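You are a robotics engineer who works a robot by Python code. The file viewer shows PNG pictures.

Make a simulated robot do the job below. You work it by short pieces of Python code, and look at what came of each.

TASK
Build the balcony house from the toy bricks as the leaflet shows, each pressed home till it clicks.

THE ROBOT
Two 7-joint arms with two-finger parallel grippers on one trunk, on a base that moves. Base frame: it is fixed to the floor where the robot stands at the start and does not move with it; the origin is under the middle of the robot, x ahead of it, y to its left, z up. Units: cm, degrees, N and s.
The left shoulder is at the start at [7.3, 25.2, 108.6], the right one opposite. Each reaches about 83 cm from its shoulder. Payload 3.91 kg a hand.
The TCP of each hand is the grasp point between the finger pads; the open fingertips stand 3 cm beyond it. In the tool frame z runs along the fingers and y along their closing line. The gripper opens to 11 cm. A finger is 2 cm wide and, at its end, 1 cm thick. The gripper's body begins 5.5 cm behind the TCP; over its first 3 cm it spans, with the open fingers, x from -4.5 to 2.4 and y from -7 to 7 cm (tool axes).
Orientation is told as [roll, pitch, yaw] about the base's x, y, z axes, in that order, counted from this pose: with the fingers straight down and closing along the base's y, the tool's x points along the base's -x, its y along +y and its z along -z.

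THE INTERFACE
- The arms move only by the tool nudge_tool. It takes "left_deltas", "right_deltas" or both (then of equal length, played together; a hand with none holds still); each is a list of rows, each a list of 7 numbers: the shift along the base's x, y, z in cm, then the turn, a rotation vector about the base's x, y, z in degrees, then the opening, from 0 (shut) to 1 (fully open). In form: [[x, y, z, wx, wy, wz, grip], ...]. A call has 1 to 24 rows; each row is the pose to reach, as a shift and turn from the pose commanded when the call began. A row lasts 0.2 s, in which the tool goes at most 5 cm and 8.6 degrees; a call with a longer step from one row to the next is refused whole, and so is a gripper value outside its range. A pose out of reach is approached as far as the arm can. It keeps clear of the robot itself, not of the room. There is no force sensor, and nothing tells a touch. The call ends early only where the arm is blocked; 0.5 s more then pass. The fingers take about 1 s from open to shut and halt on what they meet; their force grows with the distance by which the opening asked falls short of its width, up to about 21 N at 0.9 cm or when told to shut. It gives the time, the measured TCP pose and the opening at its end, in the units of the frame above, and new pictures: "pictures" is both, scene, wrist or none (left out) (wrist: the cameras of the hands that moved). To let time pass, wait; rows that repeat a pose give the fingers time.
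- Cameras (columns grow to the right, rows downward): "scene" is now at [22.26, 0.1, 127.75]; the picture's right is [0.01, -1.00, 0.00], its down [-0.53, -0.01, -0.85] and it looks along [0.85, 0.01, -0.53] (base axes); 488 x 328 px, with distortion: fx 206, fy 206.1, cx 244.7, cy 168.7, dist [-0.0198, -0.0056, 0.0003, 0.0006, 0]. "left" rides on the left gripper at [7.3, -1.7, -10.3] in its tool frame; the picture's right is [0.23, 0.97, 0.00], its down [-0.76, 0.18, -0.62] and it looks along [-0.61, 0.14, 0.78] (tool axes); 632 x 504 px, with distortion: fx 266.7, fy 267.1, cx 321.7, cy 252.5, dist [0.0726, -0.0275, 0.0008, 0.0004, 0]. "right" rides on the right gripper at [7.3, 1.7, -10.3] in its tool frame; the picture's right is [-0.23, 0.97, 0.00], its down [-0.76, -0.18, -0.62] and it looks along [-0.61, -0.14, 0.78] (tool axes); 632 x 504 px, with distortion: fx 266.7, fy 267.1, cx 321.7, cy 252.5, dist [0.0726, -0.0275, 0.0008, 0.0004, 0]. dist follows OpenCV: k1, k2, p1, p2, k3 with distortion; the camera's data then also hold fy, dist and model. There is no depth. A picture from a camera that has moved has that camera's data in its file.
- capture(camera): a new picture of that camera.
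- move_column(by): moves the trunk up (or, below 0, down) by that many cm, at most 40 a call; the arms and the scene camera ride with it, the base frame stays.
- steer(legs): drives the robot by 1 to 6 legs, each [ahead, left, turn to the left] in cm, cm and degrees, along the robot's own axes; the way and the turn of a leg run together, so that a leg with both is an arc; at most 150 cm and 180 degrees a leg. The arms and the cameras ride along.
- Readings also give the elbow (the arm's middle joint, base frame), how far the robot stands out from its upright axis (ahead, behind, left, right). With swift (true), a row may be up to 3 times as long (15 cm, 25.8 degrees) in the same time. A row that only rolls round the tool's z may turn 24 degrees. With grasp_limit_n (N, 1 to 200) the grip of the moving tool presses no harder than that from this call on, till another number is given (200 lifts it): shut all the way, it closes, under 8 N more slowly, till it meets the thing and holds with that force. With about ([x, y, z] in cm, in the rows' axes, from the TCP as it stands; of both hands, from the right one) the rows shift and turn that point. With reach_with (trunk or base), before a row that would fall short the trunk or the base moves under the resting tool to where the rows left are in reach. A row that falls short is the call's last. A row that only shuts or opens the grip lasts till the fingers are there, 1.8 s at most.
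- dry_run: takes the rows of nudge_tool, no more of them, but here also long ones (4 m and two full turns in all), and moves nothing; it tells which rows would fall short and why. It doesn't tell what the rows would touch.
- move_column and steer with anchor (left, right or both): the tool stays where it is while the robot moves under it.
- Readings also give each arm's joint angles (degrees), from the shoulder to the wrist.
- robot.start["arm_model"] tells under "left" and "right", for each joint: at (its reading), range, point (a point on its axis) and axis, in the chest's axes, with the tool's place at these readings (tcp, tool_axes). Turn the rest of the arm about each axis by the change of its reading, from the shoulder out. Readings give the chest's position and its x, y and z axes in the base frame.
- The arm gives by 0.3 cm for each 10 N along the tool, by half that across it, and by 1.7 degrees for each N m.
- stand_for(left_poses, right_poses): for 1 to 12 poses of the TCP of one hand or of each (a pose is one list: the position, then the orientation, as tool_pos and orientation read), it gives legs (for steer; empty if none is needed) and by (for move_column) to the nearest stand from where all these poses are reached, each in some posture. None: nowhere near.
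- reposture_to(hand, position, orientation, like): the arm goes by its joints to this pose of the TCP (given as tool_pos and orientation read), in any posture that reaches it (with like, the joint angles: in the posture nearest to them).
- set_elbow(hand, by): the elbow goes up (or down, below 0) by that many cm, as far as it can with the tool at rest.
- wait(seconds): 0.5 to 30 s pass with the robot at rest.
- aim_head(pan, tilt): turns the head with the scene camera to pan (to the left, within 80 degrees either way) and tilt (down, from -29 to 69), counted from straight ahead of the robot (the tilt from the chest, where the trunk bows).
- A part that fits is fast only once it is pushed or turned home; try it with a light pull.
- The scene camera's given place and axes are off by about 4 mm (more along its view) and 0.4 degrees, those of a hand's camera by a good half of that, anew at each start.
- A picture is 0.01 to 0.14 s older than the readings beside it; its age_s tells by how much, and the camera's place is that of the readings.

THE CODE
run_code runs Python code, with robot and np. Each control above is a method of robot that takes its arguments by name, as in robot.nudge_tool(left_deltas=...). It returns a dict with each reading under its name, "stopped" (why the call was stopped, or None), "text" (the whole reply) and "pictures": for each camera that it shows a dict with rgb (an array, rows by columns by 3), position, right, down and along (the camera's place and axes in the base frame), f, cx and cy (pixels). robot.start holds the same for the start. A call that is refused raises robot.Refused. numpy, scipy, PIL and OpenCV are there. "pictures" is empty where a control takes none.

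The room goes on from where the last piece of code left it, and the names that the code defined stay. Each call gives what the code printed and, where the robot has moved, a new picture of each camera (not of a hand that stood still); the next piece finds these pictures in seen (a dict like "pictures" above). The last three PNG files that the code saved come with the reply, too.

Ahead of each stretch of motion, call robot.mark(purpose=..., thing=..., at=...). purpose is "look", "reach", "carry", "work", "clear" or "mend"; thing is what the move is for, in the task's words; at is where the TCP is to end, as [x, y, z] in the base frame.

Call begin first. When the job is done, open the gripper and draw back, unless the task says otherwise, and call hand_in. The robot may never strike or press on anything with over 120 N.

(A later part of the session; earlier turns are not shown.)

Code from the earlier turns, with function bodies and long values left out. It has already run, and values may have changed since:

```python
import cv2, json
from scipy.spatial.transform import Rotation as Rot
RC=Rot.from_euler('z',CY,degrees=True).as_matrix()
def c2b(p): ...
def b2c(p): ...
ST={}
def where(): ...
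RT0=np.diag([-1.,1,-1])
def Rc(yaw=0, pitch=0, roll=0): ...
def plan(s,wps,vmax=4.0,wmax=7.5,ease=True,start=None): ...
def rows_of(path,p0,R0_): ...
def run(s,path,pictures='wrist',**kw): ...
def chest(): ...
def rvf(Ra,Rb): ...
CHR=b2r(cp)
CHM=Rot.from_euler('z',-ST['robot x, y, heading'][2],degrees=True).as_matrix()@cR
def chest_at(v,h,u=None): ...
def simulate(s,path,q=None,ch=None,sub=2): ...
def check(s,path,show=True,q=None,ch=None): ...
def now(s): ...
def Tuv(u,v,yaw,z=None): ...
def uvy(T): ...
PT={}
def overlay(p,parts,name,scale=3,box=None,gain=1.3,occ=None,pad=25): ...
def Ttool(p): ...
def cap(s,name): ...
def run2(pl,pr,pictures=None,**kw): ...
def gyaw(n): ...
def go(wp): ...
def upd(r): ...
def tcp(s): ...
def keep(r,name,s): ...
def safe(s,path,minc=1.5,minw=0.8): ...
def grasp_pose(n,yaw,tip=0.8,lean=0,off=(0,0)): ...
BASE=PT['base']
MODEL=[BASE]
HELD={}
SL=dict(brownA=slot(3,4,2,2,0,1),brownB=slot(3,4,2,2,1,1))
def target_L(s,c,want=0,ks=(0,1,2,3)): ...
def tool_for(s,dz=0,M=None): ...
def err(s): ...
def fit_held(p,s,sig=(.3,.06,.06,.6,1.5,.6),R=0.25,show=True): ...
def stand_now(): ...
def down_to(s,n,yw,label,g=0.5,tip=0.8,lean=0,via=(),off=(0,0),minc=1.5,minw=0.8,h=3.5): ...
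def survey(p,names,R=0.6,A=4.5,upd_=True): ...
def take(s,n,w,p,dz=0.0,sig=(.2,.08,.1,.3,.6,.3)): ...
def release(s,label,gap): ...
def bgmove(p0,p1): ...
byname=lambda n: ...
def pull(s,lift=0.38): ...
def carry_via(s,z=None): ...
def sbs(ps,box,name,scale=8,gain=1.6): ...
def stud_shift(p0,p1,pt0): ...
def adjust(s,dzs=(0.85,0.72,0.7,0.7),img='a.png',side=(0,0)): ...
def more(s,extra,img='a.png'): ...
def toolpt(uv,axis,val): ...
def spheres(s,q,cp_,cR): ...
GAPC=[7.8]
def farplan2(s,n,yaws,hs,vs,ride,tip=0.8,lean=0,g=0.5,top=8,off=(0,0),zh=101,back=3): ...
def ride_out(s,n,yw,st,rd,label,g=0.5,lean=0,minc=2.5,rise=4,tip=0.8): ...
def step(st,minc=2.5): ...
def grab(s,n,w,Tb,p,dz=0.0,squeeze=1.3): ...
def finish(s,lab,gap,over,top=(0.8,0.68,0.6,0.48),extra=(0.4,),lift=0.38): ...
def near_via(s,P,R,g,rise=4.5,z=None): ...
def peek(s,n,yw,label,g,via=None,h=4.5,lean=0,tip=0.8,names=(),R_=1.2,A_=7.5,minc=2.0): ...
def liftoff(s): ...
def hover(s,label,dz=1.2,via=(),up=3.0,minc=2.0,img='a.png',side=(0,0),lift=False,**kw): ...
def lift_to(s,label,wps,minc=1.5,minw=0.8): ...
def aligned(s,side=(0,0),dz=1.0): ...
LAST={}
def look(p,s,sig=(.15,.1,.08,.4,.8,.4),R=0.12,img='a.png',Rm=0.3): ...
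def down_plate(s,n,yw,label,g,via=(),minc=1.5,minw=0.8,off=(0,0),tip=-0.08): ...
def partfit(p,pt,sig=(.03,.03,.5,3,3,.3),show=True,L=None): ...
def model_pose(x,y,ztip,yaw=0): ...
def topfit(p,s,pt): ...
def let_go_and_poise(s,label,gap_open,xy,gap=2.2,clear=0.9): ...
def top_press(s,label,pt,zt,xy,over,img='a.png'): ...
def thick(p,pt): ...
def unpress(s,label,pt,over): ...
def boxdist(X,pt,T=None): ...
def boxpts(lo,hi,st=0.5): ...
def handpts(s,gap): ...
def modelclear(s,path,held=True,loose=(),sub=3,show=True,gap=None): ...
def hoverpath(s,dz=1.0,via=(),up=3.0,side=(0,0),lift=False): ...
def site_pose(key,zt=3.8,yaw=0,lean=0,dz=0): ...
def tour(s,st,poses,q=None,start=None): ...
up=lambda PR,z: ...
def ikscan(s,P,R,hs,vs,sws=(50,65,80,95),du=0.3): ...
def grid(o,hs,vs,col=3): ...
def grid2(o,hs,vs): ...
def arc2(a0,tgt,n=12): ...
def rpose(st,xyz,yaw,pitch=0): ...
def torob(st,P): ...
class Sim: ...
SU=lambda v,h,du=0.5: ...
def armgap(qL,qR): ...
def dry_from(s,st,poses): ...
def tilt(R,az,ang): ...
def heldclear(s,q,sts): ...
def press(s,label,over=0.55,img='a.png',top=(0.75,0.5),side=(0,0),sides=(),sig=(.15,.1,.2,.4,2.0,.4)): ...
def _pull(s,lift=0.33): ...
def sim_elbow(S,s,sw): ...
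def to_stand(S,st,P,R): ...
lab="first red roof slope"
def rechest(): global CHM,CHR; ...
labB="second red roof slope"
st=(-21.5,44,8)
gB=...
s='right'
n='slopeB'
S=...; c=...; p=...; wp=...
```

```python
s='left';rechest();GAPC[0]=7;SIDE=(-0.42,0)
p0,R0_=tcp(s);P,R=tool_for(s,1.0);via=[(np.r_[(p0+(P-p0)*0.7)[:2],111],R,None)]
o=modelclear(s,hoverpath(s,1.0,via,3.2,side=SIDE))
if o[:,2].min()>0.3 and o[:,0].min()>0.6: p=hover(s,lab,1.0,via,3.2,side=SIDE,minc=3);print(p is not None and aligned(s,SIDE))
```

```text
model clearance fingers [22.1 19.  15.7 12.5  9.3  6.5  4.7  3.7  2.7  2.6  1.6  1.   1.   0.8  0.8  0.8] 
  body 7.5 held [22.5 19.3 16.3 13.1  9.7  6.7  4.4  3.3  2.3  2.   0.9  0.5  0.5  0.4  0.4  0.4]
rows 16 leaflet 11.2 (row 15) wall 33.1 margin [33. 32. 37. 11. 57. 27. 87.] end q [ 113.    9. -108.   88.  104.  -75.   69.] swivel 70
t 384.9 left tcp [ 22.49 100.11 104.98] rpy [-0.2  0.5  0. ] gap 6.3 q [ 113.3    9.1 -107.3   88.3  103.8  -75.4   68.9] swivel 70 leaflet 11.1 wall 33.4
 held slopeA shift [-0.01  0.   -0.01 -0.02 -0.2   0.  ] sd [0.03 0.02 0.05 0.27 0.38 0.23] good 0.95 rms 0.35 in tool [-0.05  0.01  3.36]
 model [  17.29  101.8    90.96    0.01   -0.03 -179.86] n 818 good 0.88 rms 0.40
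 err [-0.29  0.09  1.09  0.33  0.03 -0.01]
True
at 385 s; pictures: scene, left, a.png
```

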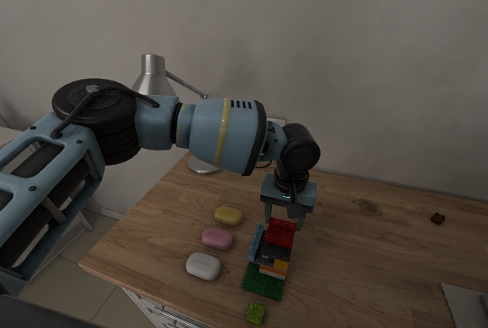

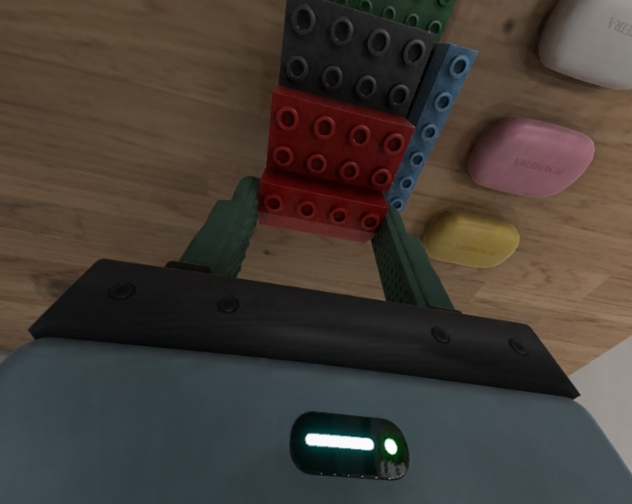

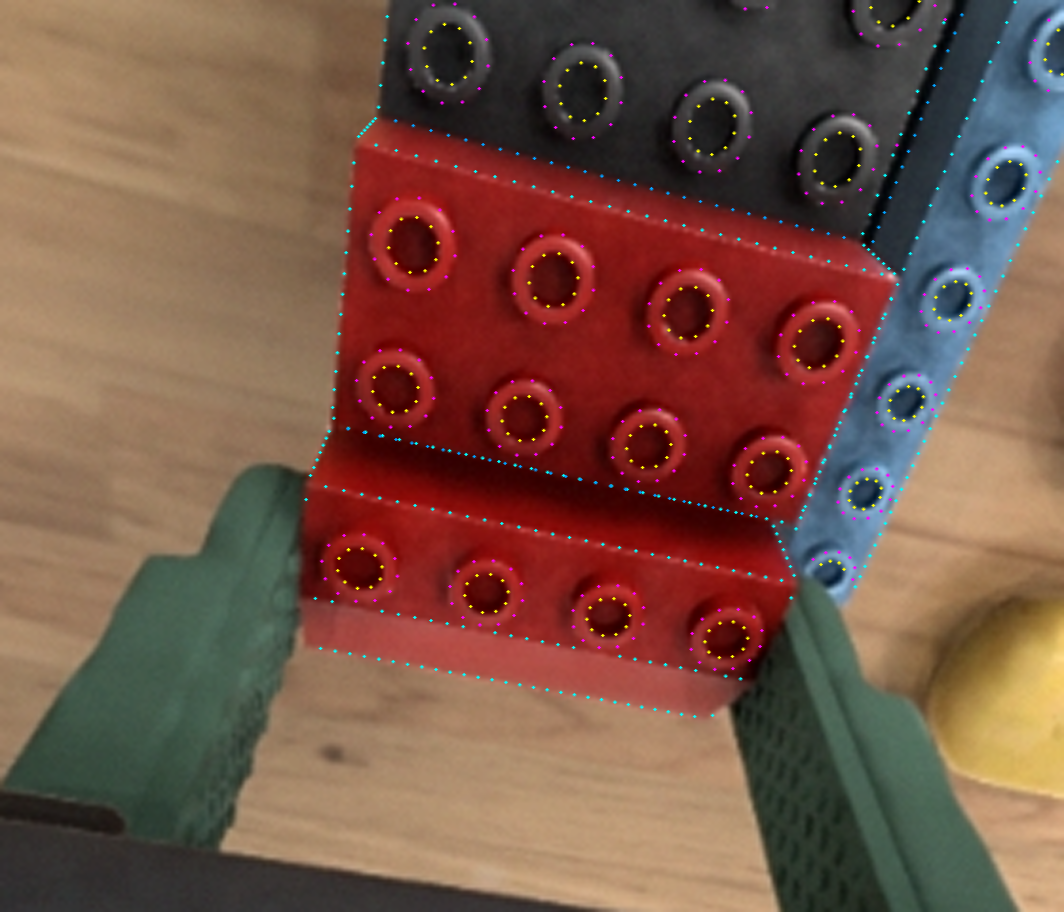

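```python
e=adjust(s,dzs=(0.88,0.74,0.7,0.7),side=(-0.04,0),img=None)
if np.abs(e[:2]).max()<0.13 and np.abs(e[3:]).max()<1:
    ok=finish(s,lab,8.4,1.15,top=(0.6,0.5,0.4),extra=(0.3,))
```

```text
t 385.8 left tcp [ 22.02 100.18 104.68] rpy [ 0.47  0.13 -0.06] gap 6.3 q [ 113.2    8.9 -107.8   89.   103.   -75.2   69.8] swivel 70 leaflet 11.1 wall 33.8
 held slopeA shift [-0.01 -0.    0.01 -0.02 -0.06 -0.01] sd [0.03 0.02 0.05 0.35 0.43 0.27] good 0.83 rms 0.33 in tool [-0.04  0.01  3.35]
 model [  17.19  101.85   91.04   -0.02   -0.03 -179.91] n 797 good 0.85 rms 0.41
 err [-0.06  0.04  0.69 -0.32  0.46 -0.03]
t 387.9 left tcp [ 22.17 100.23 103.86] rpy [0.13 0.37 0.07] gap 6.31 q [ 112.     9.  -107.9   88.4  102.5  -74.9   69.5] swivel 71 leaflet 10.9 wall 33.6
 held slopeA shift [-0.02 -0.01  0.05 -0.02  0.3   0.01] sd [0.04 0.02 0.07 0.35 0.51 0.28] good 0.77 rms 0.34 in tool [-0.02 -0.    3.3 ]
 model [  17.35  101.83   90.97   -0.     -0.04 -179.82] n 793 good 0.86 rms 0.41
 err [-0.01  0.01 -0.01  0.02 -0.07  0.03]
 seat z 0.002 good 0.94
 slip 0.05
 pull: hand rose 0.43, model shift in camera [ 0.02 -0.   -0.   -0.02 -0.14 -0.02] good 0.86; seat z 0.011 good 0.92
 background says the hand rose 0.40
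t 389.7 left tcp [ 22.14 100.35 103.99] rpy [0.1 0.5 0.1] gap 8.4 q [ 112.1    9.5 -107.5   89.1  102.4  -75.    69.6] swivel 71 leaflet 10.7 wall 33.7
at 390 s; pictures: scene, left, a.png
```

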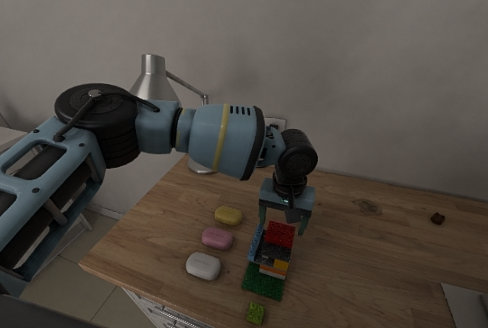

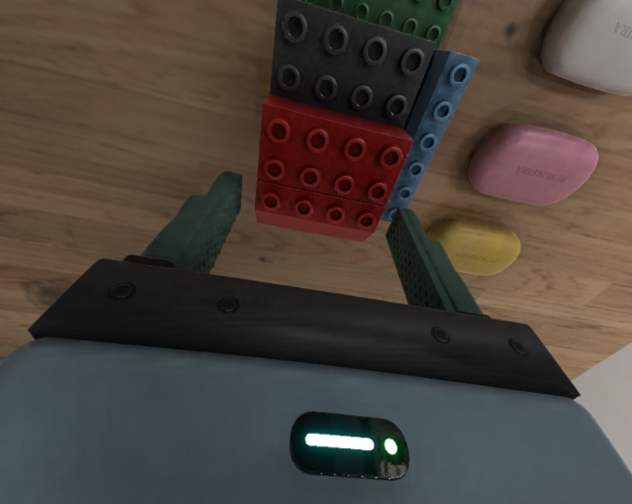

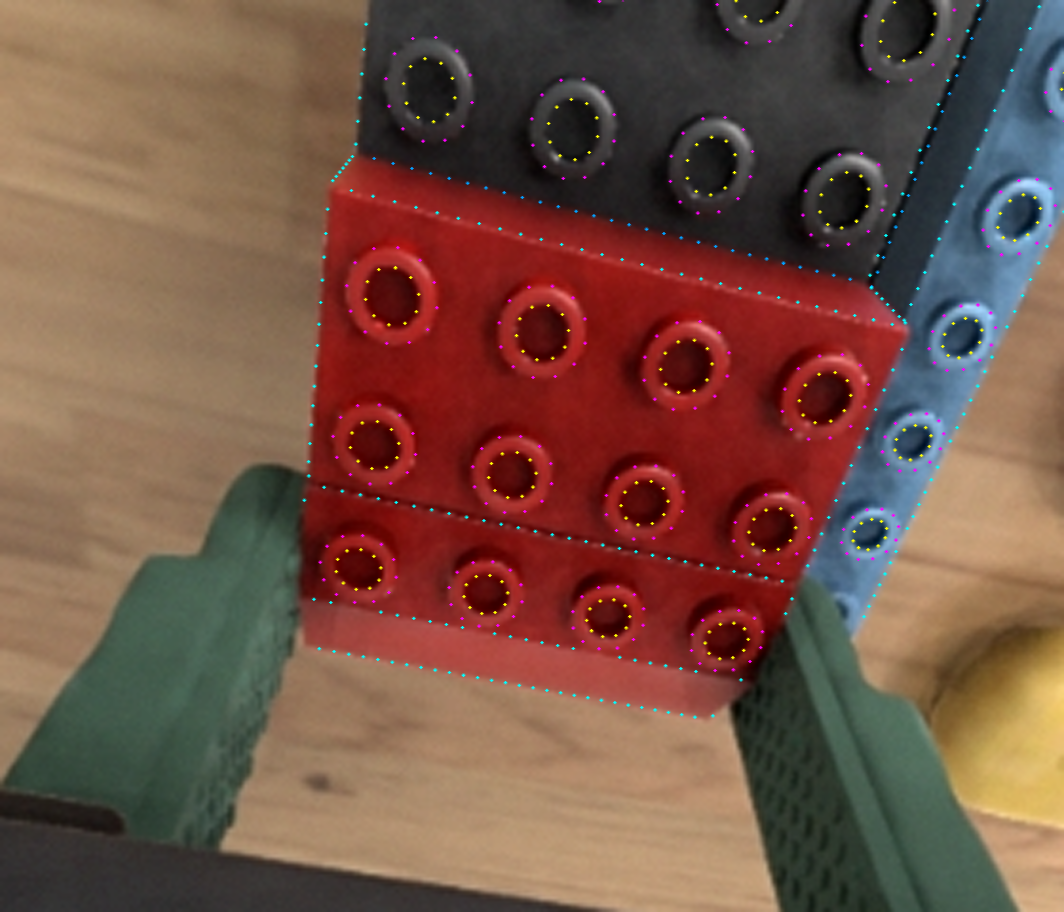

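```python
s='right';pr=cap(s,'chk_slopeB');pg=byname('g_slopeB');M_=HELD[s]['M'].copy()
i=fit_held(pg,s,sig=(.2,.08,.3,.3,1.0,.3),R=0.3);HELD[s]['M']=HELD[s]['Mn'];i=fit_held(pr,s,sig=(.1,.08,.2,.3,1.0,.3),R=0.1)
if i['good']>0.7: HELD[s]['M']=HELD[s]['Mn']
stn=stand_now();pL,RL=tcp('left');rd=rpose(stn,(33,29,117),20,12)
pl=plan('left',[(pL+[0,0,4.5],RL,None),(rd[0],rd[1],0.5)]);ol=modelclear('left',pl)
SIDE=(0.55,0);P,R=tool_for(s,1.0);via=[(c2b([11,78,119]),cv2.Rodrigues(rvf(tcp(s)[1],R)*0.75)[0]@tcp(s)[1],None),(c2b([14,96.5,111.5]),R,None)]
prr=hoverpath(s,1.0,via,3.2,side=SIDE);o=modelclear(s,prr);plx=pl+[pl[-1]]*(len(prr)-len(pl))
print('arm gap',armgap(simulate('left',plx),simulate(s,prr)),len(prr));cl=check('left',pl)[0];cr=check(s,prr)[0]
t=robot.dry_run(left_deltas=rows_of(plx,*tcp('left')),right_deltas=rows_of(prr,*tcp('right')))['text'] if len(prr)<=24 else 'long';print(t)
if t.strip()=='every row is in reach' and min(cl,cr)>4 and o[:,2].min()>0.4 and ol[:,0].min()>0.7:
    robot.mark(purpose="carry",thing=labB,at=list(map(float,tool_for(s)[0])))
    r=run2(plx,prr,pictures='wrist');print(r['stopped']);now('left');now(s);p=keep(r,'hov_slopeB',s)
    e=look(p,s,sig=(.1,.1,.3,.4,1.0,.4),R=0.25,Rm=0.6)
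```

```text
held slopeB shift [-0.02 -0.02  0.17 -0.   -0.03  0.  ] sd [0.03 0.02 0.06 0.28 0.77 0.23] good 0.87 rms 0.29 in tool [-0.04  0.02  3.21]
 held slopeB shift [ 0.04  0.01 -0.21 -0.03  0.6   0.04] sd [0.03 0.02 0.06 0.28 0.82 0.23] good 0.78 rms 0.44 in tool [-0.08  0.02  3.42]
 model clearance fingers [ 1.   1.8  5.   7.2  8.5  9.9 12.1 15.  18.1 21.2 23.5] 
  body 7.3 held 
 model clearance fingers [44.3 41.4 38.5 35.4 32.4 29.3 26.2 23.2 20.1 16.6 13.3 10.4  8.   6.2  3.9  2.9  1.9  1.4  1.3  1.1  1.   1. ] 
  body 7.6 held [43.7 41.  38.1 35.2 32.3 29.3 26.4 23.5 20.5 16.9 13.4 10.2  7.5  5.5  3.2  2.1  1.1  0.7  0.6  0.6  0.5  0.5]
arm gap 16.88552096227033 22
rows 11 leaflet 11.4 (row 0) wall 33.6 margin [30. 33. 37.  9. 58. 25. 81.] end q [ 140.   67. -110.  135.  100.  -90.   86.] swivel 84
rows 22 leaflet 7.8 (row 20) wall 39.8 margin [42. 37. 50. 10. 76. 10. 90.] end q [106.  14. -97. 106. -88.  84. -82.] swivel 83
every row is in reach
None
t 394.1 left tcp [  7.58 128.25 116.9 ] rpy [ -0.1 -11.6  26.3] gap 5.48 q [ 139.    66.8 -109.7  135.4  100.1  -90.1   85.7] swivel 84 leaflet 13.6 wall 49.2
t 394.1 right tcp [ 15.23 100.23 104.99] rpy [ 0.  -1.4 -0.3] gap 6.26 q [104.9  13.9 -96.3 105.6 -88.5  83.9 -81.8] swivel 83 leaflet 7.6 wall 39.7
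 held slopeB shift [-0.01  0.01  0.   -0.01  0.54  0.07] sd [0.03 0.02 0.05 0.35 0.78 0.3 ] good 0.90 rms 0.39 in tool [-0.05  0.03  3.42]
 model [ 17.42 101.81  91.08  -0.01  -0.04 179.92] n 1174 good 0.82 rms 0.41
 err [ 0.53 -0.04  0.88  0.1  -0.56  0.04]
at 394 s; pictures: scene, right, left, a.png
```

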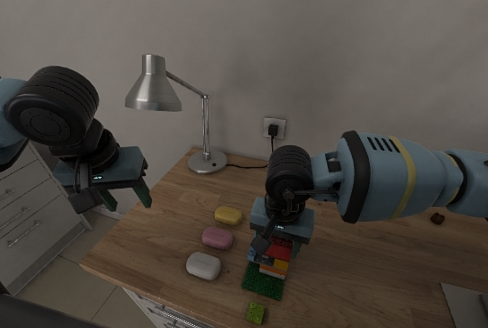

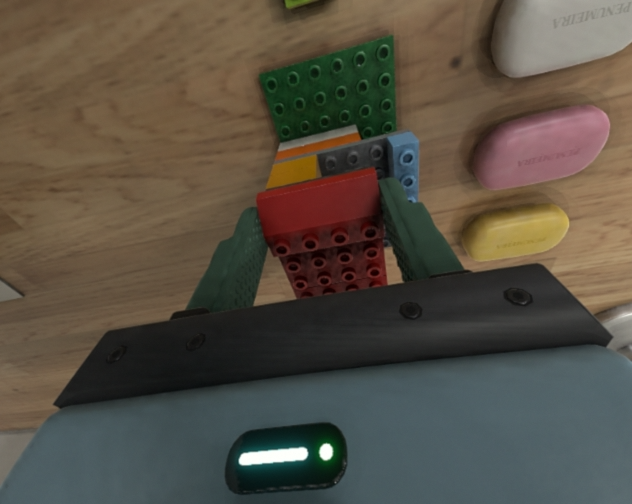

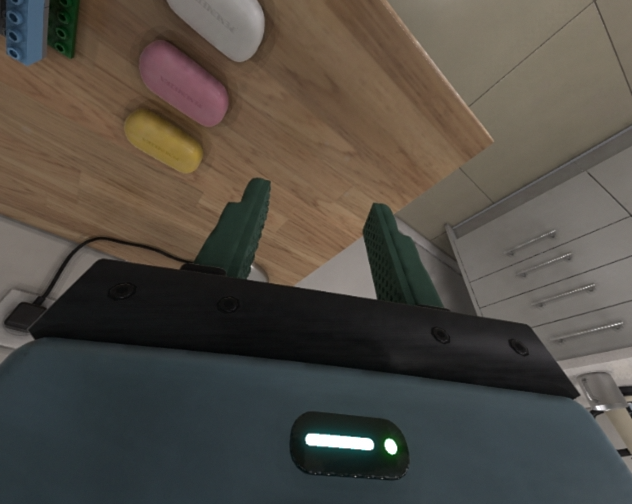

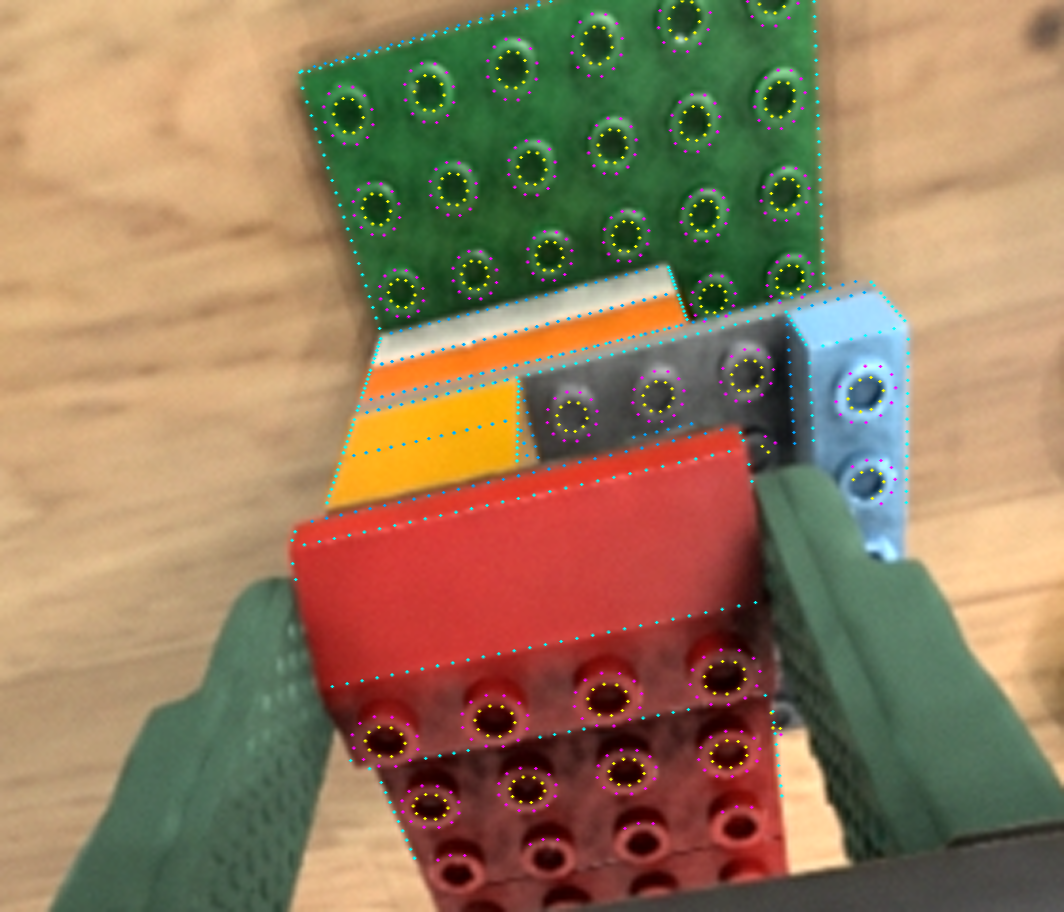

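```python
for q_ in(pg,pr,p):
    i=fit_held(q_,s,sig=(.3,.08,.4,.5,6,.4),R=0.15);print('   pitch in tool',Rot.from_matrix(RT0.T@HELD[s]['Mn'][:3,:3]@np.diag([1,1,1])).as_euler('xyz',degrees=True).round(2))
print(err(s))
```

```text
held slopeB shift [-0.05 -0.01  0.21  0.01 -0.63 -0.02] sd [0.03 0.02 0.06 0.42 1.19 0.29] good 0.88 rms 0.29 in tool [-0.04  0.01  3.21]
   pitch in tool [   0.07   -0.74 -179.94]
 held slopeB shift [ 0.03 -0.02 -0.1  -0.07  2.41  0.03] sd [0.03 0.02 0.06 0.42 1.15 0.29] good 0.85 rms 0.26 in tool [-0.07  0.01  3.53]
   pitch in tool [   0.14   -3.79 -179.89]
 held slopeB shift [-0.01  0.   -0.01 -0.01  1.97  0.06] sd [0.04 0.02 0.06 0.41 1.18 0.3 ] good 0.89 rms 0.34 in tool [-0.03  0.03  3.43]
   pitch in tool [   0.08   -3.34 -179.86]
[ 0.55 -0.03  0.86  0.1  -1.99  0.04]
at 394 s; pictures: none, as the robot has not moved
```

```python
e=adjust(s,dzs=(0.9,0.8,0.72,0.7,0.7),side=(0.07,0));print(LAST)
```

```text
t 395.4 right tcp [ 15.54 100.28 104.81] rpy [ 0.27 -3.4  -0.18] gap 6.26 q [105.2  13.9 -96.9 106.3 -90.5  83.5 -80.9] swivel 83 leaflet 7.7 wall 39.8
 held slopeB shift [-0.01  0.    0.01  0.01  0.09  0.01] sd [0.03 0.02 0.05 0.35 0.66 0.29] good 0.93 rms 0.30 in tool [-0.02  0.03  3.42]
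 model [ 17.47 101.88  91.12  -0.04  -0.07 179.89] n 1297 good 0.83 rms 0.40
 err [ 0.12 -0.05  0.68 -0.15  0.04  0.1 ]
{'held': 0.9278350515463918, 'model': 0.8265227447956823}
at 395 s; pictures: scene, right, a.png
```

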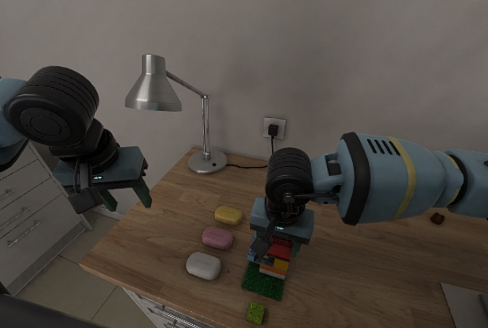

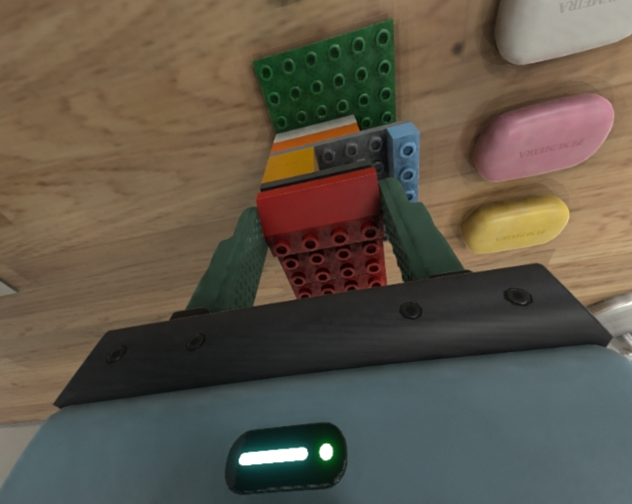

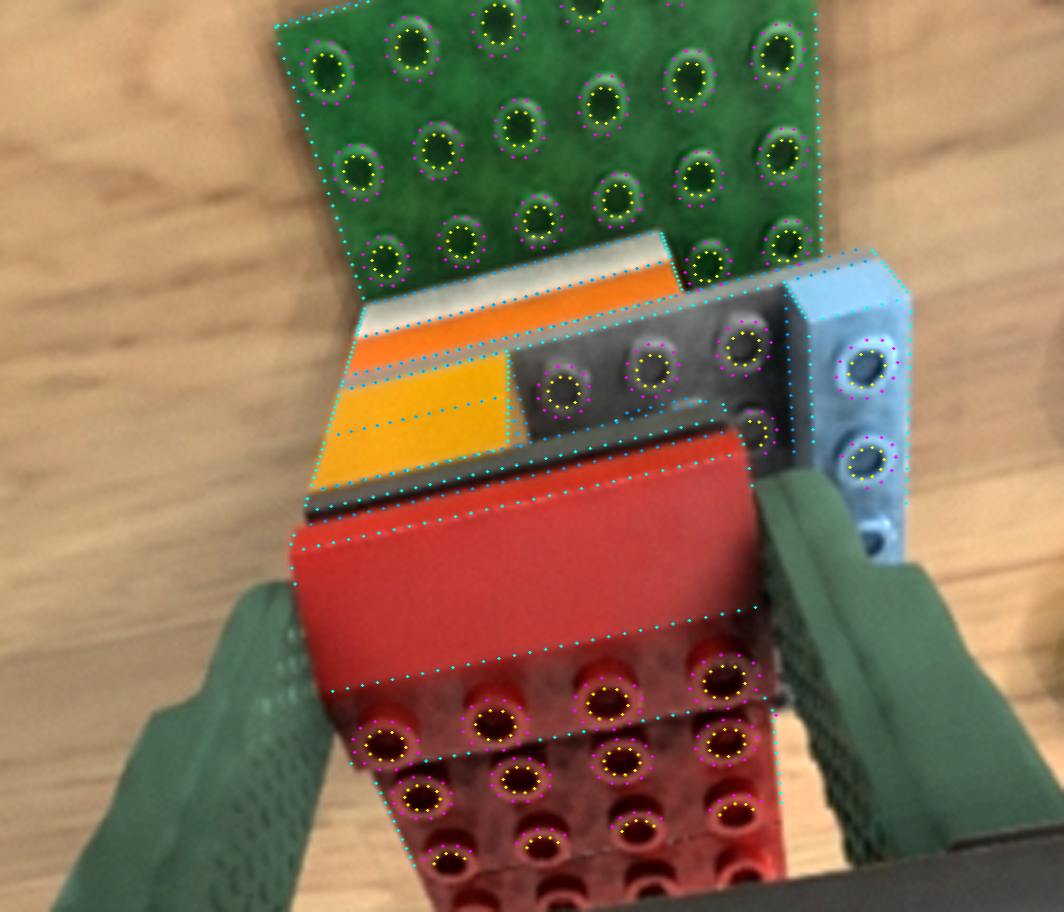

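```python
ok=finish(s,labB,8.4,1.15,top=(0.66,0.6,0.5,0.4),extra=(0.3,))
```

```text
t 397.9 right tcp [ 15.44 100.16 103.97] rpy [ 0.29 -3.69 -0.15] gap 6.36 q [105.2  13.6 -98.3 105.9 -91.2  82.2 -80.8] swivel 82 leaflet 7.8 wall 39.9
 held slopeB shift [ 0.01 -0.01  0.06 -0.    0.31  0.03] sd [0.03 0.02 0.05 0.35 1.04 0.29] good 0.95 rms 0.30 in tool [-0.03  0.02  3.36]
 model [ 17.27 101.79  91.02  -0.01  -0.05 179.98] n 1229 good 0.82 rms 0.41
 err [-0.01 -0.    0.   -0.19  0.    0.06]
 seat z 0.012 good 0.95
 slip 0.06
 pull: hand rose 0.41, model shift in camera [ 0.01 -0.01 -0.   -0.09 -0.2   0.01] good 0.82; seat z -0.001 good 0.90
 background says the hand rose 0.46
t 399.7 right tcp [ 15.63 100.38 104.06] rpy [ 0.2 -3.3 -0.2] gap 8.4 q [105.2  13.7 -98.1 105.9 -90.8  82.4 -81. ] swivel 82 leaflet 7.6 wall 39.7
at 400 s; pictures: scene, right, a.png
```

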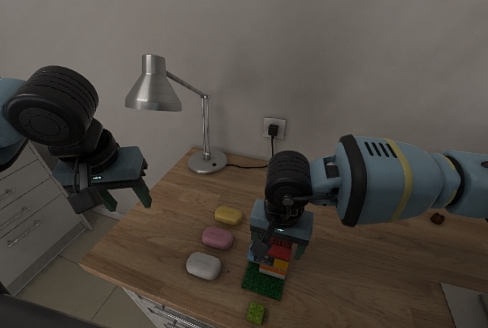

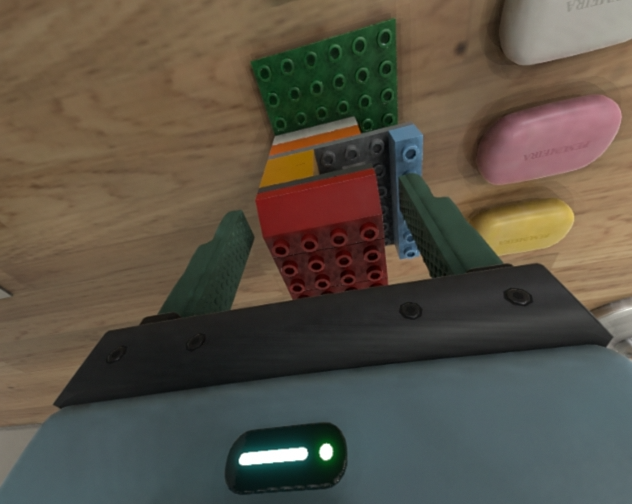

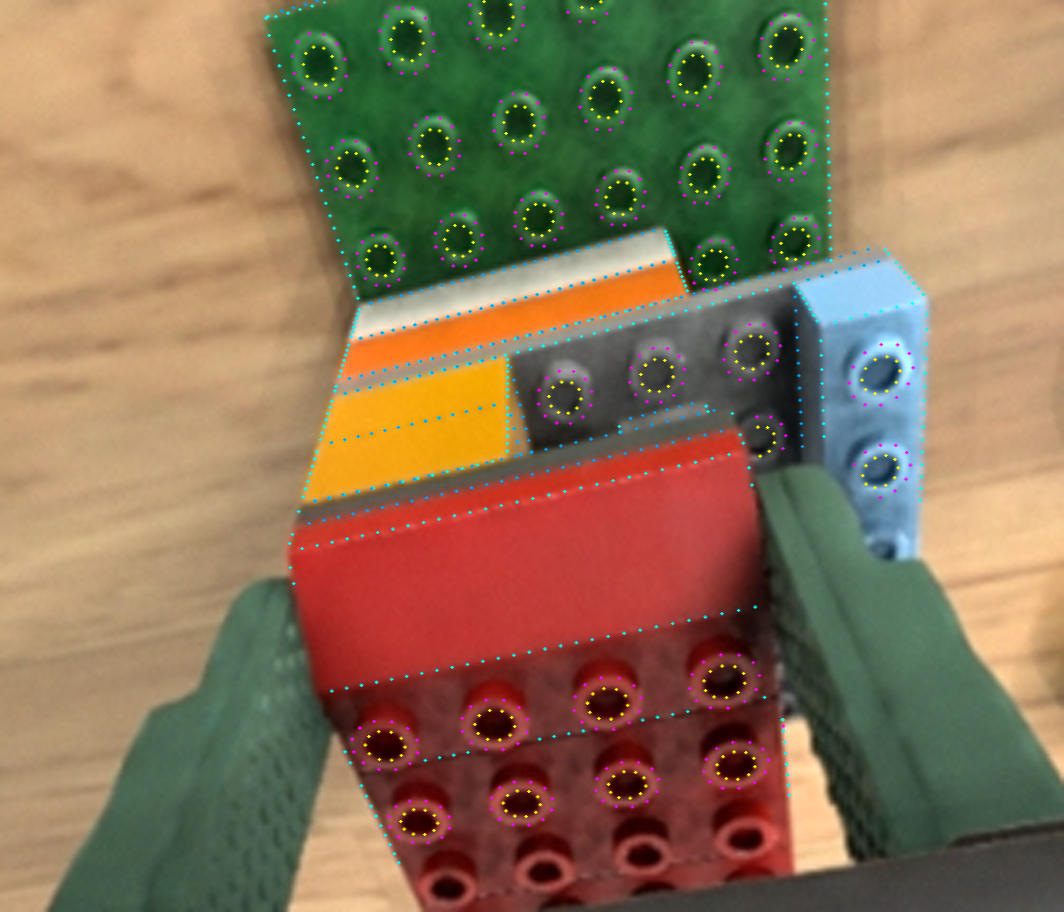

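```python
rechest();GAPC[0]=6
yr=gyaw('round');print(uvy(PT['round']['T']))
hs=list(range(-60,-19,10));vs=list(range(48,85,6))
for yw,ln in((yr-90,20),):
    P,R=grasp_pose('round',yw,0.65,ln,(-0.25,0));print('round left',yw,ln);o=ikscan('left',P,R,hs,vs,sws=(75,),du=1.0);grid(o,hs,vs);grid(o,hs,vs,col=8)
# room at the site
for key,ln in(('round',20),('round',15),('lime',20),('lime',15),('lime',10)):
    c=ap(BASE['T'],np.array([SL[key]],float))[0];PT['tmp']=dict(PT['lime'],T=T4(RC,c));P,R=grasp_pose('tmp',0,0.65,ln,(-0.25,0));P=P+[0,0,SL[key][2]]
    f_,b_=handpts('left',5.5);out=[]
    for dz in(0,1,2,4,6,8):
        T_=T4(R,P+[0,0,dz]);out.append([min(boxdist(ap(T_,X),m).min() for m in MODEL[1:]) for X in(f_,b_)])
    print(key,ln,np.array(out).round(1).T.tolist())
PT.pop('tmp')
```

```text
[47.21 53.54 90.98  0.   -0.   19.4 ]
round left -70.60003506399188 20
        48    54    60    66    72    78    84
 -60   8.5  10.8  13.0  13.8  14.3  14.3  13.7
 -50  10.0  11.6  12.7  13.3  13.4  12.9  10.5
 -40  10.0  11.2  12.0  12.3  11.9   9.8     .
 -30   9.6  10.5  11.0  10.8   9.1     .     .
 -20   8.9   9.6   9.7   8.6     .     .     .
        48    54    60    66    72    78    84
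 -60  91.5  90.9  88.3  83.5  76.5  66.6  52.5
 -50  86.1  84.2  80.1  73.8  64.5  51.1  25.1
 -40  79.6  76.4  70.8  62.5  49.9  25.7     .
 -30  72.2  67.7  60.4  49.1  27.9     .     .
 -20  64.3  58.4  48.8  31.2     .     .     .
round 20 [[1.9, 1.9, 1.9, 1.9, 2.1, 1.9], [1.5, 1.5, 1.9, 3.5, 5.4, 7.3]]
round 15 [[1.9, 1.9, 1.9, 1.9, 2.0, 1.9], [0.7, 0.7, 1.2, 3.1, 5.0, 6.9]]
lime 20 [[1.9, 1.9, 1.9, 2.1, 1.9, 1.9], [1.9, 2.6, 3.5, 5.3, 7.2, 9.1]]
lime 15 [[1.9, 1.9, 1.9, 2.0, 1.9, 1.9], [1.1, 2.0, 3.0, 4.9, 6.8, 8.8]]
lime 10 [[1.9, 1.9, 1.9, 1.9, 1.9, 1.9], [0.6, 1.6, 2.6, 4.5, 6.5, 8.4]]
at 400 s; pictures: none, as the robot has not moved
```

```python
def site_lean(key,ln=20,tip=0.65,off=(-0.25,0)):
    c=ap(BASE['T'],np.array([SL[key]],float))[0];PT['tmp']=dict(PT['lime'],T=T4(RC,c));P,R=grasp_pose('tmp',0,tip,ln,off);PT.pop('tmp');return P+[0,0,SL[key][2]],R
gr=grasp_pose('round',yr-90,0.65,20,(-0.25,0));gl=grasp_pose('lime',0,0.5,18,(-0.2,0));sr=site_lean('round');sl=site_lean('lime',18)
for st in((-23,56,-20),(-23,54,-22),(-24,54,-26),(-23,50,-20),(-25,52,-24),(-24,48,-16)):
    print(st);S=Sim();S.st=np.array(st,float)
    S.move('left',[(gr[0]+RC@[-5,6,12],gr[1]),up(gr,4),gr],'round')
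    S.move('left',[up(gr,4),(c2b([25,75,108]),Rc(-40,20)),(c2b([8,95,106]),Rc(-5,20)),up(sr,4),sr],'site')
    S.move('left',[up(sr,4),up(gl,5),gl],'lime');S.move('left',[up(gl,5),up(sl,3),sl],'site')
```

```text
(-23, 56, -20)
round      left rows 15 clear 6.0 (row 1, end 7.5) wall 9.1 margin 11(j4) swivel 77 [  94.   22. -103.   42.  110.  -58.  -35.]
site       left rows 22 clear 7.9 (row 0, end 30.1) wall 9.1 margin -10(j4) swivel 106 [ 128.  146. -118.  129.   63.  -76.    7.]
lime       left rows 6 clear 29.5 (row 0, end 31.2) wall 49.5 margin -9(j2) swivel 99 [ 121.  156. -119.  139.   61.  -73.    8.]
site       left rows 5 clear 28.6 (row 3, end 29.0) wall 49.2 margin -8(j2) swivel 97 [ 119.  141. -113.  130.   68.  -73.   12.]
(-23, 54, -22)
round      left rows 15 clear 3.4 (row 0, end 8.2) wall 9.1 margin 11(j4) swivel 75 [  95.   29. -106.   50.  110.  -56.  -33.]
site       left rows 22 clear 8.2 (row 7, end 29.4) wall 9.1 margin -8(j4) swivel 108 [ 129.  150. -114.  126.   65.  -78.    1.]
lime       left rows 6 clear 29.4 (row 1, end 29.4) wall 49.5 margin -13(j2) swivel 101 [ 121.  160. -115.  136.   63.  -74.    2.]
site       left rows 5 clear 28.7 (row 3, end 29.1) wall 49.2 margin -12(j2) swivel 98 [ 119.  145. -111.  127.   70.  -73.    6.]
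(-24, 54, -26)
round      left rows 14 clear 0.7 (row 0, end 8.6) wall 9.1 margin 12(j4) swivel 73 [  96.   35. -107.   54.  110.  -54.  -32.]
site       left rows 22 clear 8.2 (row 7, end 28.6) wall 9.1 margin -8(j2) swivel 110 [ 130.  155. -110.  125.   65.  -79.   -2.]
lime       left rows 6 clear 28.6 (row 0, end 28.6) wall 49.5 margin -18(j2) swivel 103 [ 122.  165. -112.  135.   64.  -76.   -1.]
site       left rows 5 clear 28.6 (row 0, end 28.6) wall 49.2 margin -17(j2) swivel 100 [ 119.  150. -108.  126.   71.  -74.    4.]
(-23, 50, -20)
round      left rows 15 clear 1.1 (row 0, end 7.3) wall 9.1 margin 11(j4) swivel 75 [  95.   31. -106.   51.  111.  -56.  -37.]
site       left rows 22 clear 7.6 (row 0, end 28.6) wall 9.1 margin -2(j4) swivel 108 [ 130.  146. -113.  119.   68.  -77.   -4.]
lime       left rows 6 clear 28.6 (row 0, end 28.6) wall 49.5 margin -9(j2) swivel 102 [ 123.  156. -113.  129.   67.  -75.   -4.]
site       left rows 5 clear 28.6 (row 0, end 28.6) wall 49.2 margin -8(j2) swivel 100 [ 122.  142. -110.  119.   73.  -74.   -0.]
(-25, 52, -24)
round      left rows 14 clear 0.1 (row 0, end 6.9) wall 9.1 margin 12(j4) swivel 74 [  95.   32. -106.   47.  112.  -57.  -38.]
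site       left rows 22 clear 7.4 (row 0, end 29.4) wall 9.1 margin -3(j4) swivel 109 [ 130.  150. -112.  120.   66.  -78.   -2.]
lime       left rows 6 clear 29.4 (row 0, end 29.4) wall 49.5 margin -12(j2) swivel 103 [ 123.  159. -113.  131.   65.  -75.   -1.]
site       left rows 5 clear 28.8 (row 3, end 29.2) wall 49.2 margin -11(j2) swivel 100 [ 121.  145. -109.  121.   72.  -75.    2.]
(-24, 48, -16)
round      left rows 15 clear 1.4 (row 1, end 4.3) wall 9.1 margin 12(j4) swivel 77 [  93.   23. -103.   37.  113.  -61.  -46.]
site       left rows 22 clear 4.9 (row 0, end 30.3) wall 9.1 margin 4(j4) swivel 104 [ 130.  137. -117.  113.   70.  -74.   -3.]
lime       left rows 6 clear 29.8 (row 1, end 30.3) wall 49.5 margin 0(j2) swivel 102 [ 125.  147. -115.  125.   68.  -74.   -2.]
site       left rows 5 clear 28.9 (row 3, end 29.2) wall 49.2 margin 1(j2) swivel 101 [ 125.  133. -113.  114.   73.  -74.   -1.]
at 400 s; pictures: none, as the robot has not moved
```

```python
SR=(-23.2,68,-34);SP=(-33,78,-12)
S=Sim();S.q['right']=np.array([135.8,96.8,-80.2,120.2,-65.6,106.,-57.8])
S.walk([(-23.5,82,-14),SR])
S.move('left',[(gr[0]+RC@[-6,9,12],gr[1]),up(gr,4),gr],'round')
rdp=to_stand(S,SP,c2b([8,92,108]),Rc(-15,20));print(b2c(rdp[0]))
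S.move('left',[up(gr,4),rdp],'ride')
S.walk([(-29,73,-23),SP])
S.move('left',[(c2b([7.5,101,104]),Rc(0,20)),up(sr,3),sr],'site')
S.move('left',[up(sr,4),up(gl,5),gl],'lime');S.move('left',[up(gl,5),up(sl,3),sl],'site')
```

```text
walk left clear 8.6 wall 36.4 vmin 67 | right clear 10.3 wall 46.5 vmin 8 | legs 5.8
round      left rows 14 clear 8.4 (row 0, end 11.1) wall 9.1 margin 11(j4) swivel 74 [  96.   29. -107.   49.  107.  -54.  -21.]
[ 20.06  65.62 108.  ]
ride       left rows 11 clear -0.1 (row 10, end -0.1) wall 9.1 margin 7(j4) swivel 72 [ 131.   54. -121.  137.   77.  -69.   80.]
           walk left clear -0.1 wall 33.3 vmin 60 | right clear 31.3 wall 72.3 vmin 8 | legs 5.8
site       left rows 7 clear 23.5 (row 0, end 23.7) wall 49.5 margin 3(j4) swivel 71 [ 119.   73. -135.  131.   54.  -61.   80.]
lime       left rows 6 clear 23.8 (row 0, end 24.0) wall 49.5 margin -0(j4) swivel 71 [ 115.   70. -135.  141.   47.  -67.   94.]
site       left rows 5 clear 23.4 (row 4, end 23.4) wall 49.2 margin 1(j4) swivel 74 [ 122.   74. -133.  131.   60.  -64.   76.]
at 400 s; pictures: none, as the robot has not moved
```

```python
s='right';stn=stand_now();p0,R0_=tcp(s);P,R=rpose(stn,(27.5,-44.5,128),-60,0);R=tilt(R,stn[2]+35,22)
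pa=plan(s,[(p0+[0,0,4.0],R0_,None),(c2b([11,78,119]),cv2.Rodrigues(rvf(R0_,R)*0.4)[0]@R0_,1.0),(P,R,1.0)])
o=modelclear(s,pa);GAPC[0]=11
if o[:,0].min()>0.7 and safe(s,pa,5):
    robot.mark(purpose="clear",thing=labB,at=list(map(float,P)))
    run(s,pa,pictures=None);now(s);rechest()
    s='left';n='round';lab="round brown 2x2 brick";SR=(-23.2,68,-34);SP=(-37,77,-12);wp=[(-23.5,82,-14),SR]
    S=Sim();c=S.walk(wp);GAPC[0]=6
    S.move('left',[(gr[0]+RC@[-6,9,12],gr[1]),up(gr,4),gr],'round')
    S.move('left',[up(gr,4),(c2b([32,74,112]),Rc(-35,20))],'ride');S.walk([(-31,72.5,-23),SP]);print(b2c(S.pose('left')[0]))
    S.move('left',[(c2b([8,104,108]),Rc(0,20)),up(sr,3),sr],'site');S.move('left',[up(sr,4),up(gl,5),gl],'lime')
    if c[0]>5:
        robot.mark(purpose="reach",thing=lab,at=list(map(float,gr[0])))
        r=go(wp);print(r['stopped']);now(s)
        if not r['stopped']:
            pa=plan(s,[(gr[0]+RC@[-6,9,12],gr[1],0.55),(gr[0]+[0,0,3.6],gr[1],0.55)]);pa+=[pa[-1]]
            if safe(s,pa,4):
                r=run(s,pa);now(s);p=keep(r,'hv_round',s);survey(p,[n],1.0,30);print(uvy(PT[n]['T']));overlay(p,[PT[n]],'a.png',7,None,2.6,pad=30)
```

```text
model clearance fingers [ 0.8  2.   5.1  7.3  8.9 10.6 13.1 16.2 19.7 23.6 27.6 31.7 35.8 40.1 43.5] 
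  body 7.3 held 
rows 15 leaflet 8.6 (row 0) wall 39.8 margin [41. 37. 51.  7. 76.  8. 85.] end q [129.  96. -73. 121. -65. 107. -87.] swivel 121
t 403.2 right tcp [ 10.3   54.76 127.78] rpy [ 21.6   2.1 -53.1] gap 10.95 q [124.5  96.5 -69.5 120.6 -64.8 106.7 -87.3] swivel 120 leaflet 11.0 wall 46.0
           walk left clear 6.5 wall 36.6 vmin 66 | right clear 11.0 wall 46.0 vmin 9 | legs 5.8
round      left rows 14 clear 8.5 (row 1, end 11.0) wall 9.1 margin 11(j4) swivel 73 [  96.   29. -108.   49.  108.  -53.  -21.]
ride       left rows 10 clear 11.3 (row 7, end 12.5) wall 9.1 margin 22(j4) swivel 83 [ 137.   72. -122.  122.   86.  -73.   47.]
           walk left clear 12.5 wall 25.1 vmin 68 | right clear 35.4 wall 77.1 vmin 9 | legs 5.8
[ 11.93 103.24 112.  ]
site       left rows 6 clear 25.4 (row 5, end 25.4) wall 49.1 margin 13(j4) swivel 70 [ 119.   71. -133.  122.   59.  -57.   74.]
lime       left rows 6 clear 25.5 (row 0, end 28.0) wall 49.5 margin 7(j4) swivel 70 [ 116.   69. -134.  134.   53.  -63.   87.]
t 406.6 stand [-23.27  67.49] -33.9
None
t 406.6 left tcp [ 20.41  73.47 116.77] rpy [ -0.3 -11.5 -14.3] gap 5.48 q [ 140.5   66.7 -111.   135.5  100.4  -89.7   85.7] swivel 84 leaflet 8.7 wall 36.2
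rows 14 leaflet 8.4 (row 0) wall 9.1 margin [31. 54. 33. 11. 57. 27. 93.] end q [ 100.   31. -108.   53.  107.  -56.  -18.] swivel 73
t 410.3 left tcp [47.   54.01 98.55] rpy [  0.1 -20.3 -70.8] gap 6.0 q [  99.7   31.4 -106.6   54.   105.7  -56.4  -17.7] swivel 75 leaflet 11.9 wall 9.1
  seen round [ 0.06 -0.19  4.28] good 0.38
[47.21 53.54 90.98  0.   -0.   19.4 ]
at 410 s; pictures: scene, right, left, a.png
```

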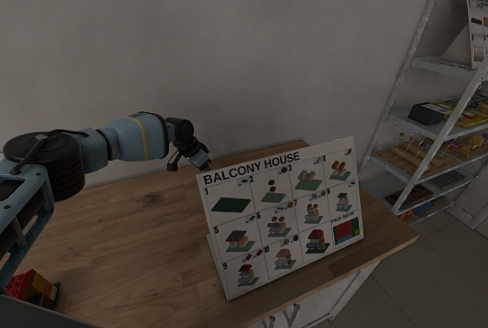

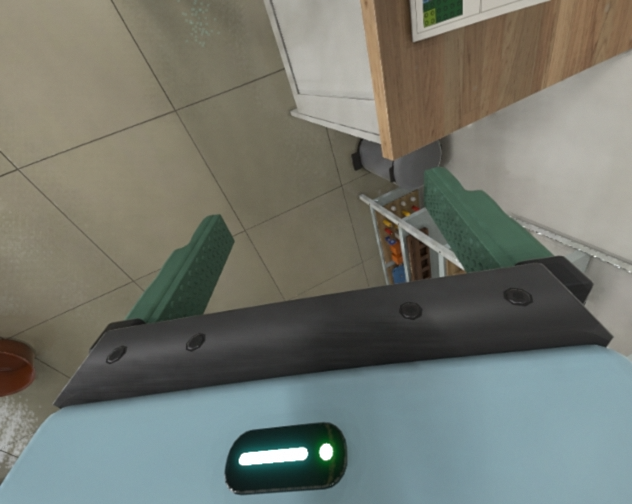

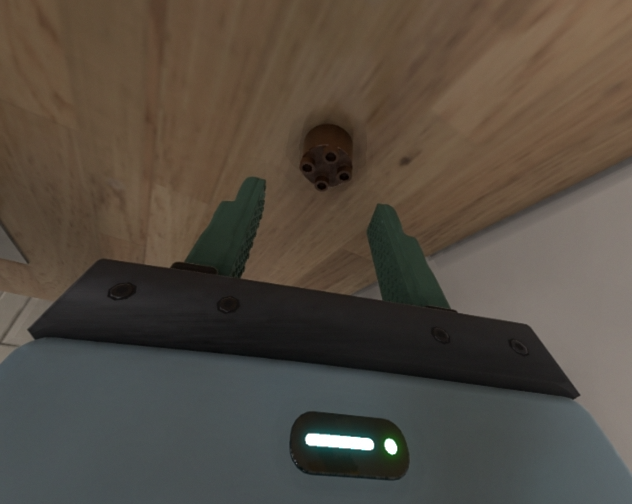

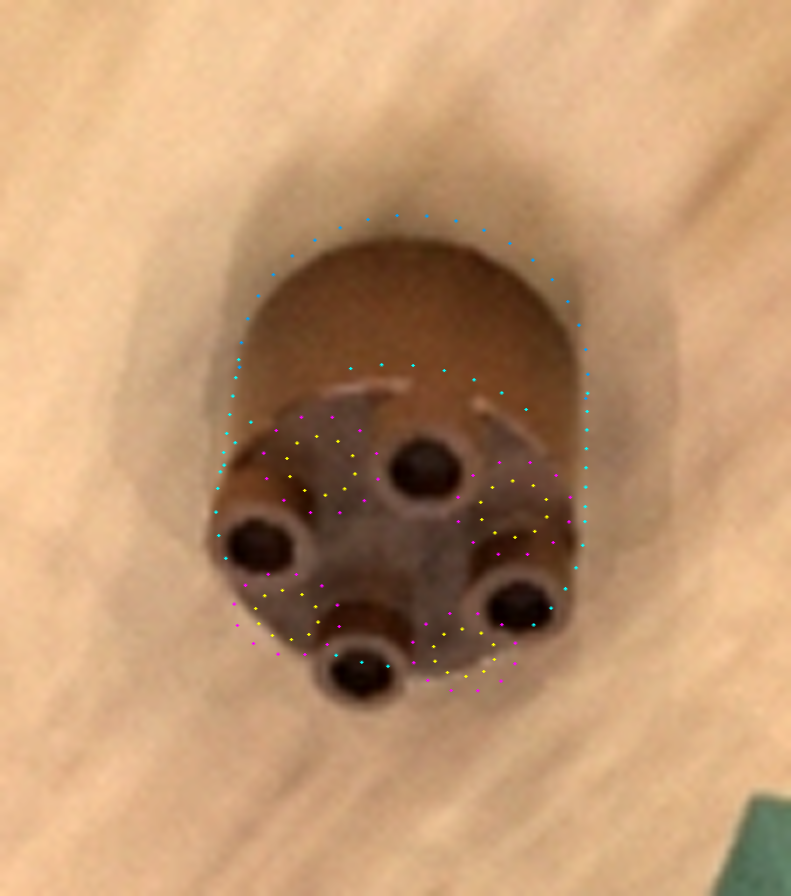

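```python
e=uvy(PT[n]['T']);PT[n]['T']=Tuv(e[0],e[1]-0.2,e[5]+45);survey(p,[n],0.6,12);survey(p,[n],0.2,3);print(uvy(PT[n]['T']));overlay(p,[PT[n]],'a.png',7,None,2.6,pad=30)
for yw in(gyaw(n)-90,gyaw(n)-180):
    g=grasp_pose(n,yw,0.65,20,(-0.25,0));S=Sim();print(yw);S.move(s,[up(g,2),g])
```

```text
seen round [ 0.05  0.04 -1.17] good 0.73
  seen round [ 0. -0.  0.] good 0.73
[47.26 53.38 90.98 -0.    0.   63.23]
-26.76539044006715
           left rows 8 clear 7.9 (row 7, end 7.9) wall 9.5 margin 28(j3) swivel 64 [ 102.   26. -119.   57.   93.  -51.   42.]
-116.76539044006715
           left rows 8 clear 2.4 (row 5, end 5.7) wall 7.7 margin -10(j4) swivel -98 [ 90.  12. -96.   7. 118. -79. -92.]
at 410 s; pictures: a.png
```

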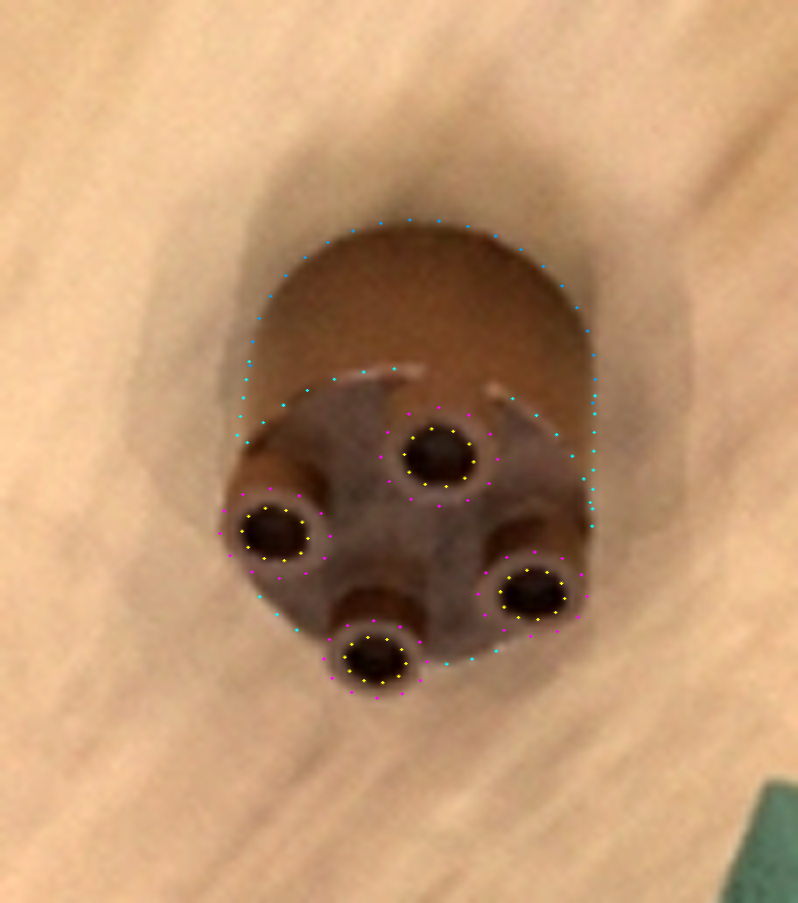

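```python
yw=gyaw(n)-90
p=down_to(s,n,yw,lab,0.48,0.66,lean=20,off=(-0.25,0),h=1.8,minc=4)
if p is not None:
    Mt=inv(Ttool(p))@p['Tb'];print('tips low corner over the counter',ap(Ttool(p),np.array([[1,0,3.]]))[0,2]-p['Tb'][2,3])
    if p['good']>0.55 and abs(Mt[1,3])<0.3:
        pg=grab(s,n,3.17,p['Tb'],p);print('gap',ST[s+'_finger_gap']);Mt[1,3]=0;HELD[s]['M']=Mt
        fit_held(pg,s,sig=(.2,.08,.1,.3,.6,3),R=0.2);HELD[s]['M']=HELD[s]['Mn'];HELD[s]['L']=target_L(s,SL['round'],0)
        print(uvy(T4(*tool_for(s)[::-1])));overlay(pg,[HELD[s]['pt']],'a.png',6,None,2.6,pad=40)
```

```text
rows 8 leaflet 8.1 (row 7) wall 9.2 margin [ 66.  49.  28.  54.  60.  60. 129.] end q [ 102.   26. -119.   58.   92.  -51.   43.] swivel 64
t 412.4 left tcp [46.84 53.77 94.69] rpy [ -0.1 -19.8 -26.9] gap 5.35 q [ 102.    25.8 -120.    57.1   93.9  -50.8   42. ] swivel 63 leaflet 8.2 wall 10.6
 pre round [47.28 53.51 90.97 63.14] was [47.26 53.38 63.23] good 0.78 in tool [0.77 0.   3.68]
tips low corner over the counter 0.5650354110687914
gap 2.99
 held round shift [ 0.    0.02 -0.02  0.   -0.08  0.12] sd [0.04 0.02 0.08 0.29 0.53 0.98] good 0.72 rms 0.45 in tool [0.77 0.01 3.7 ]
[  10.37  104.99   95.36 -179.95   19.71  179.79]
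at 413 s; pictures: scene, left, a.png
```

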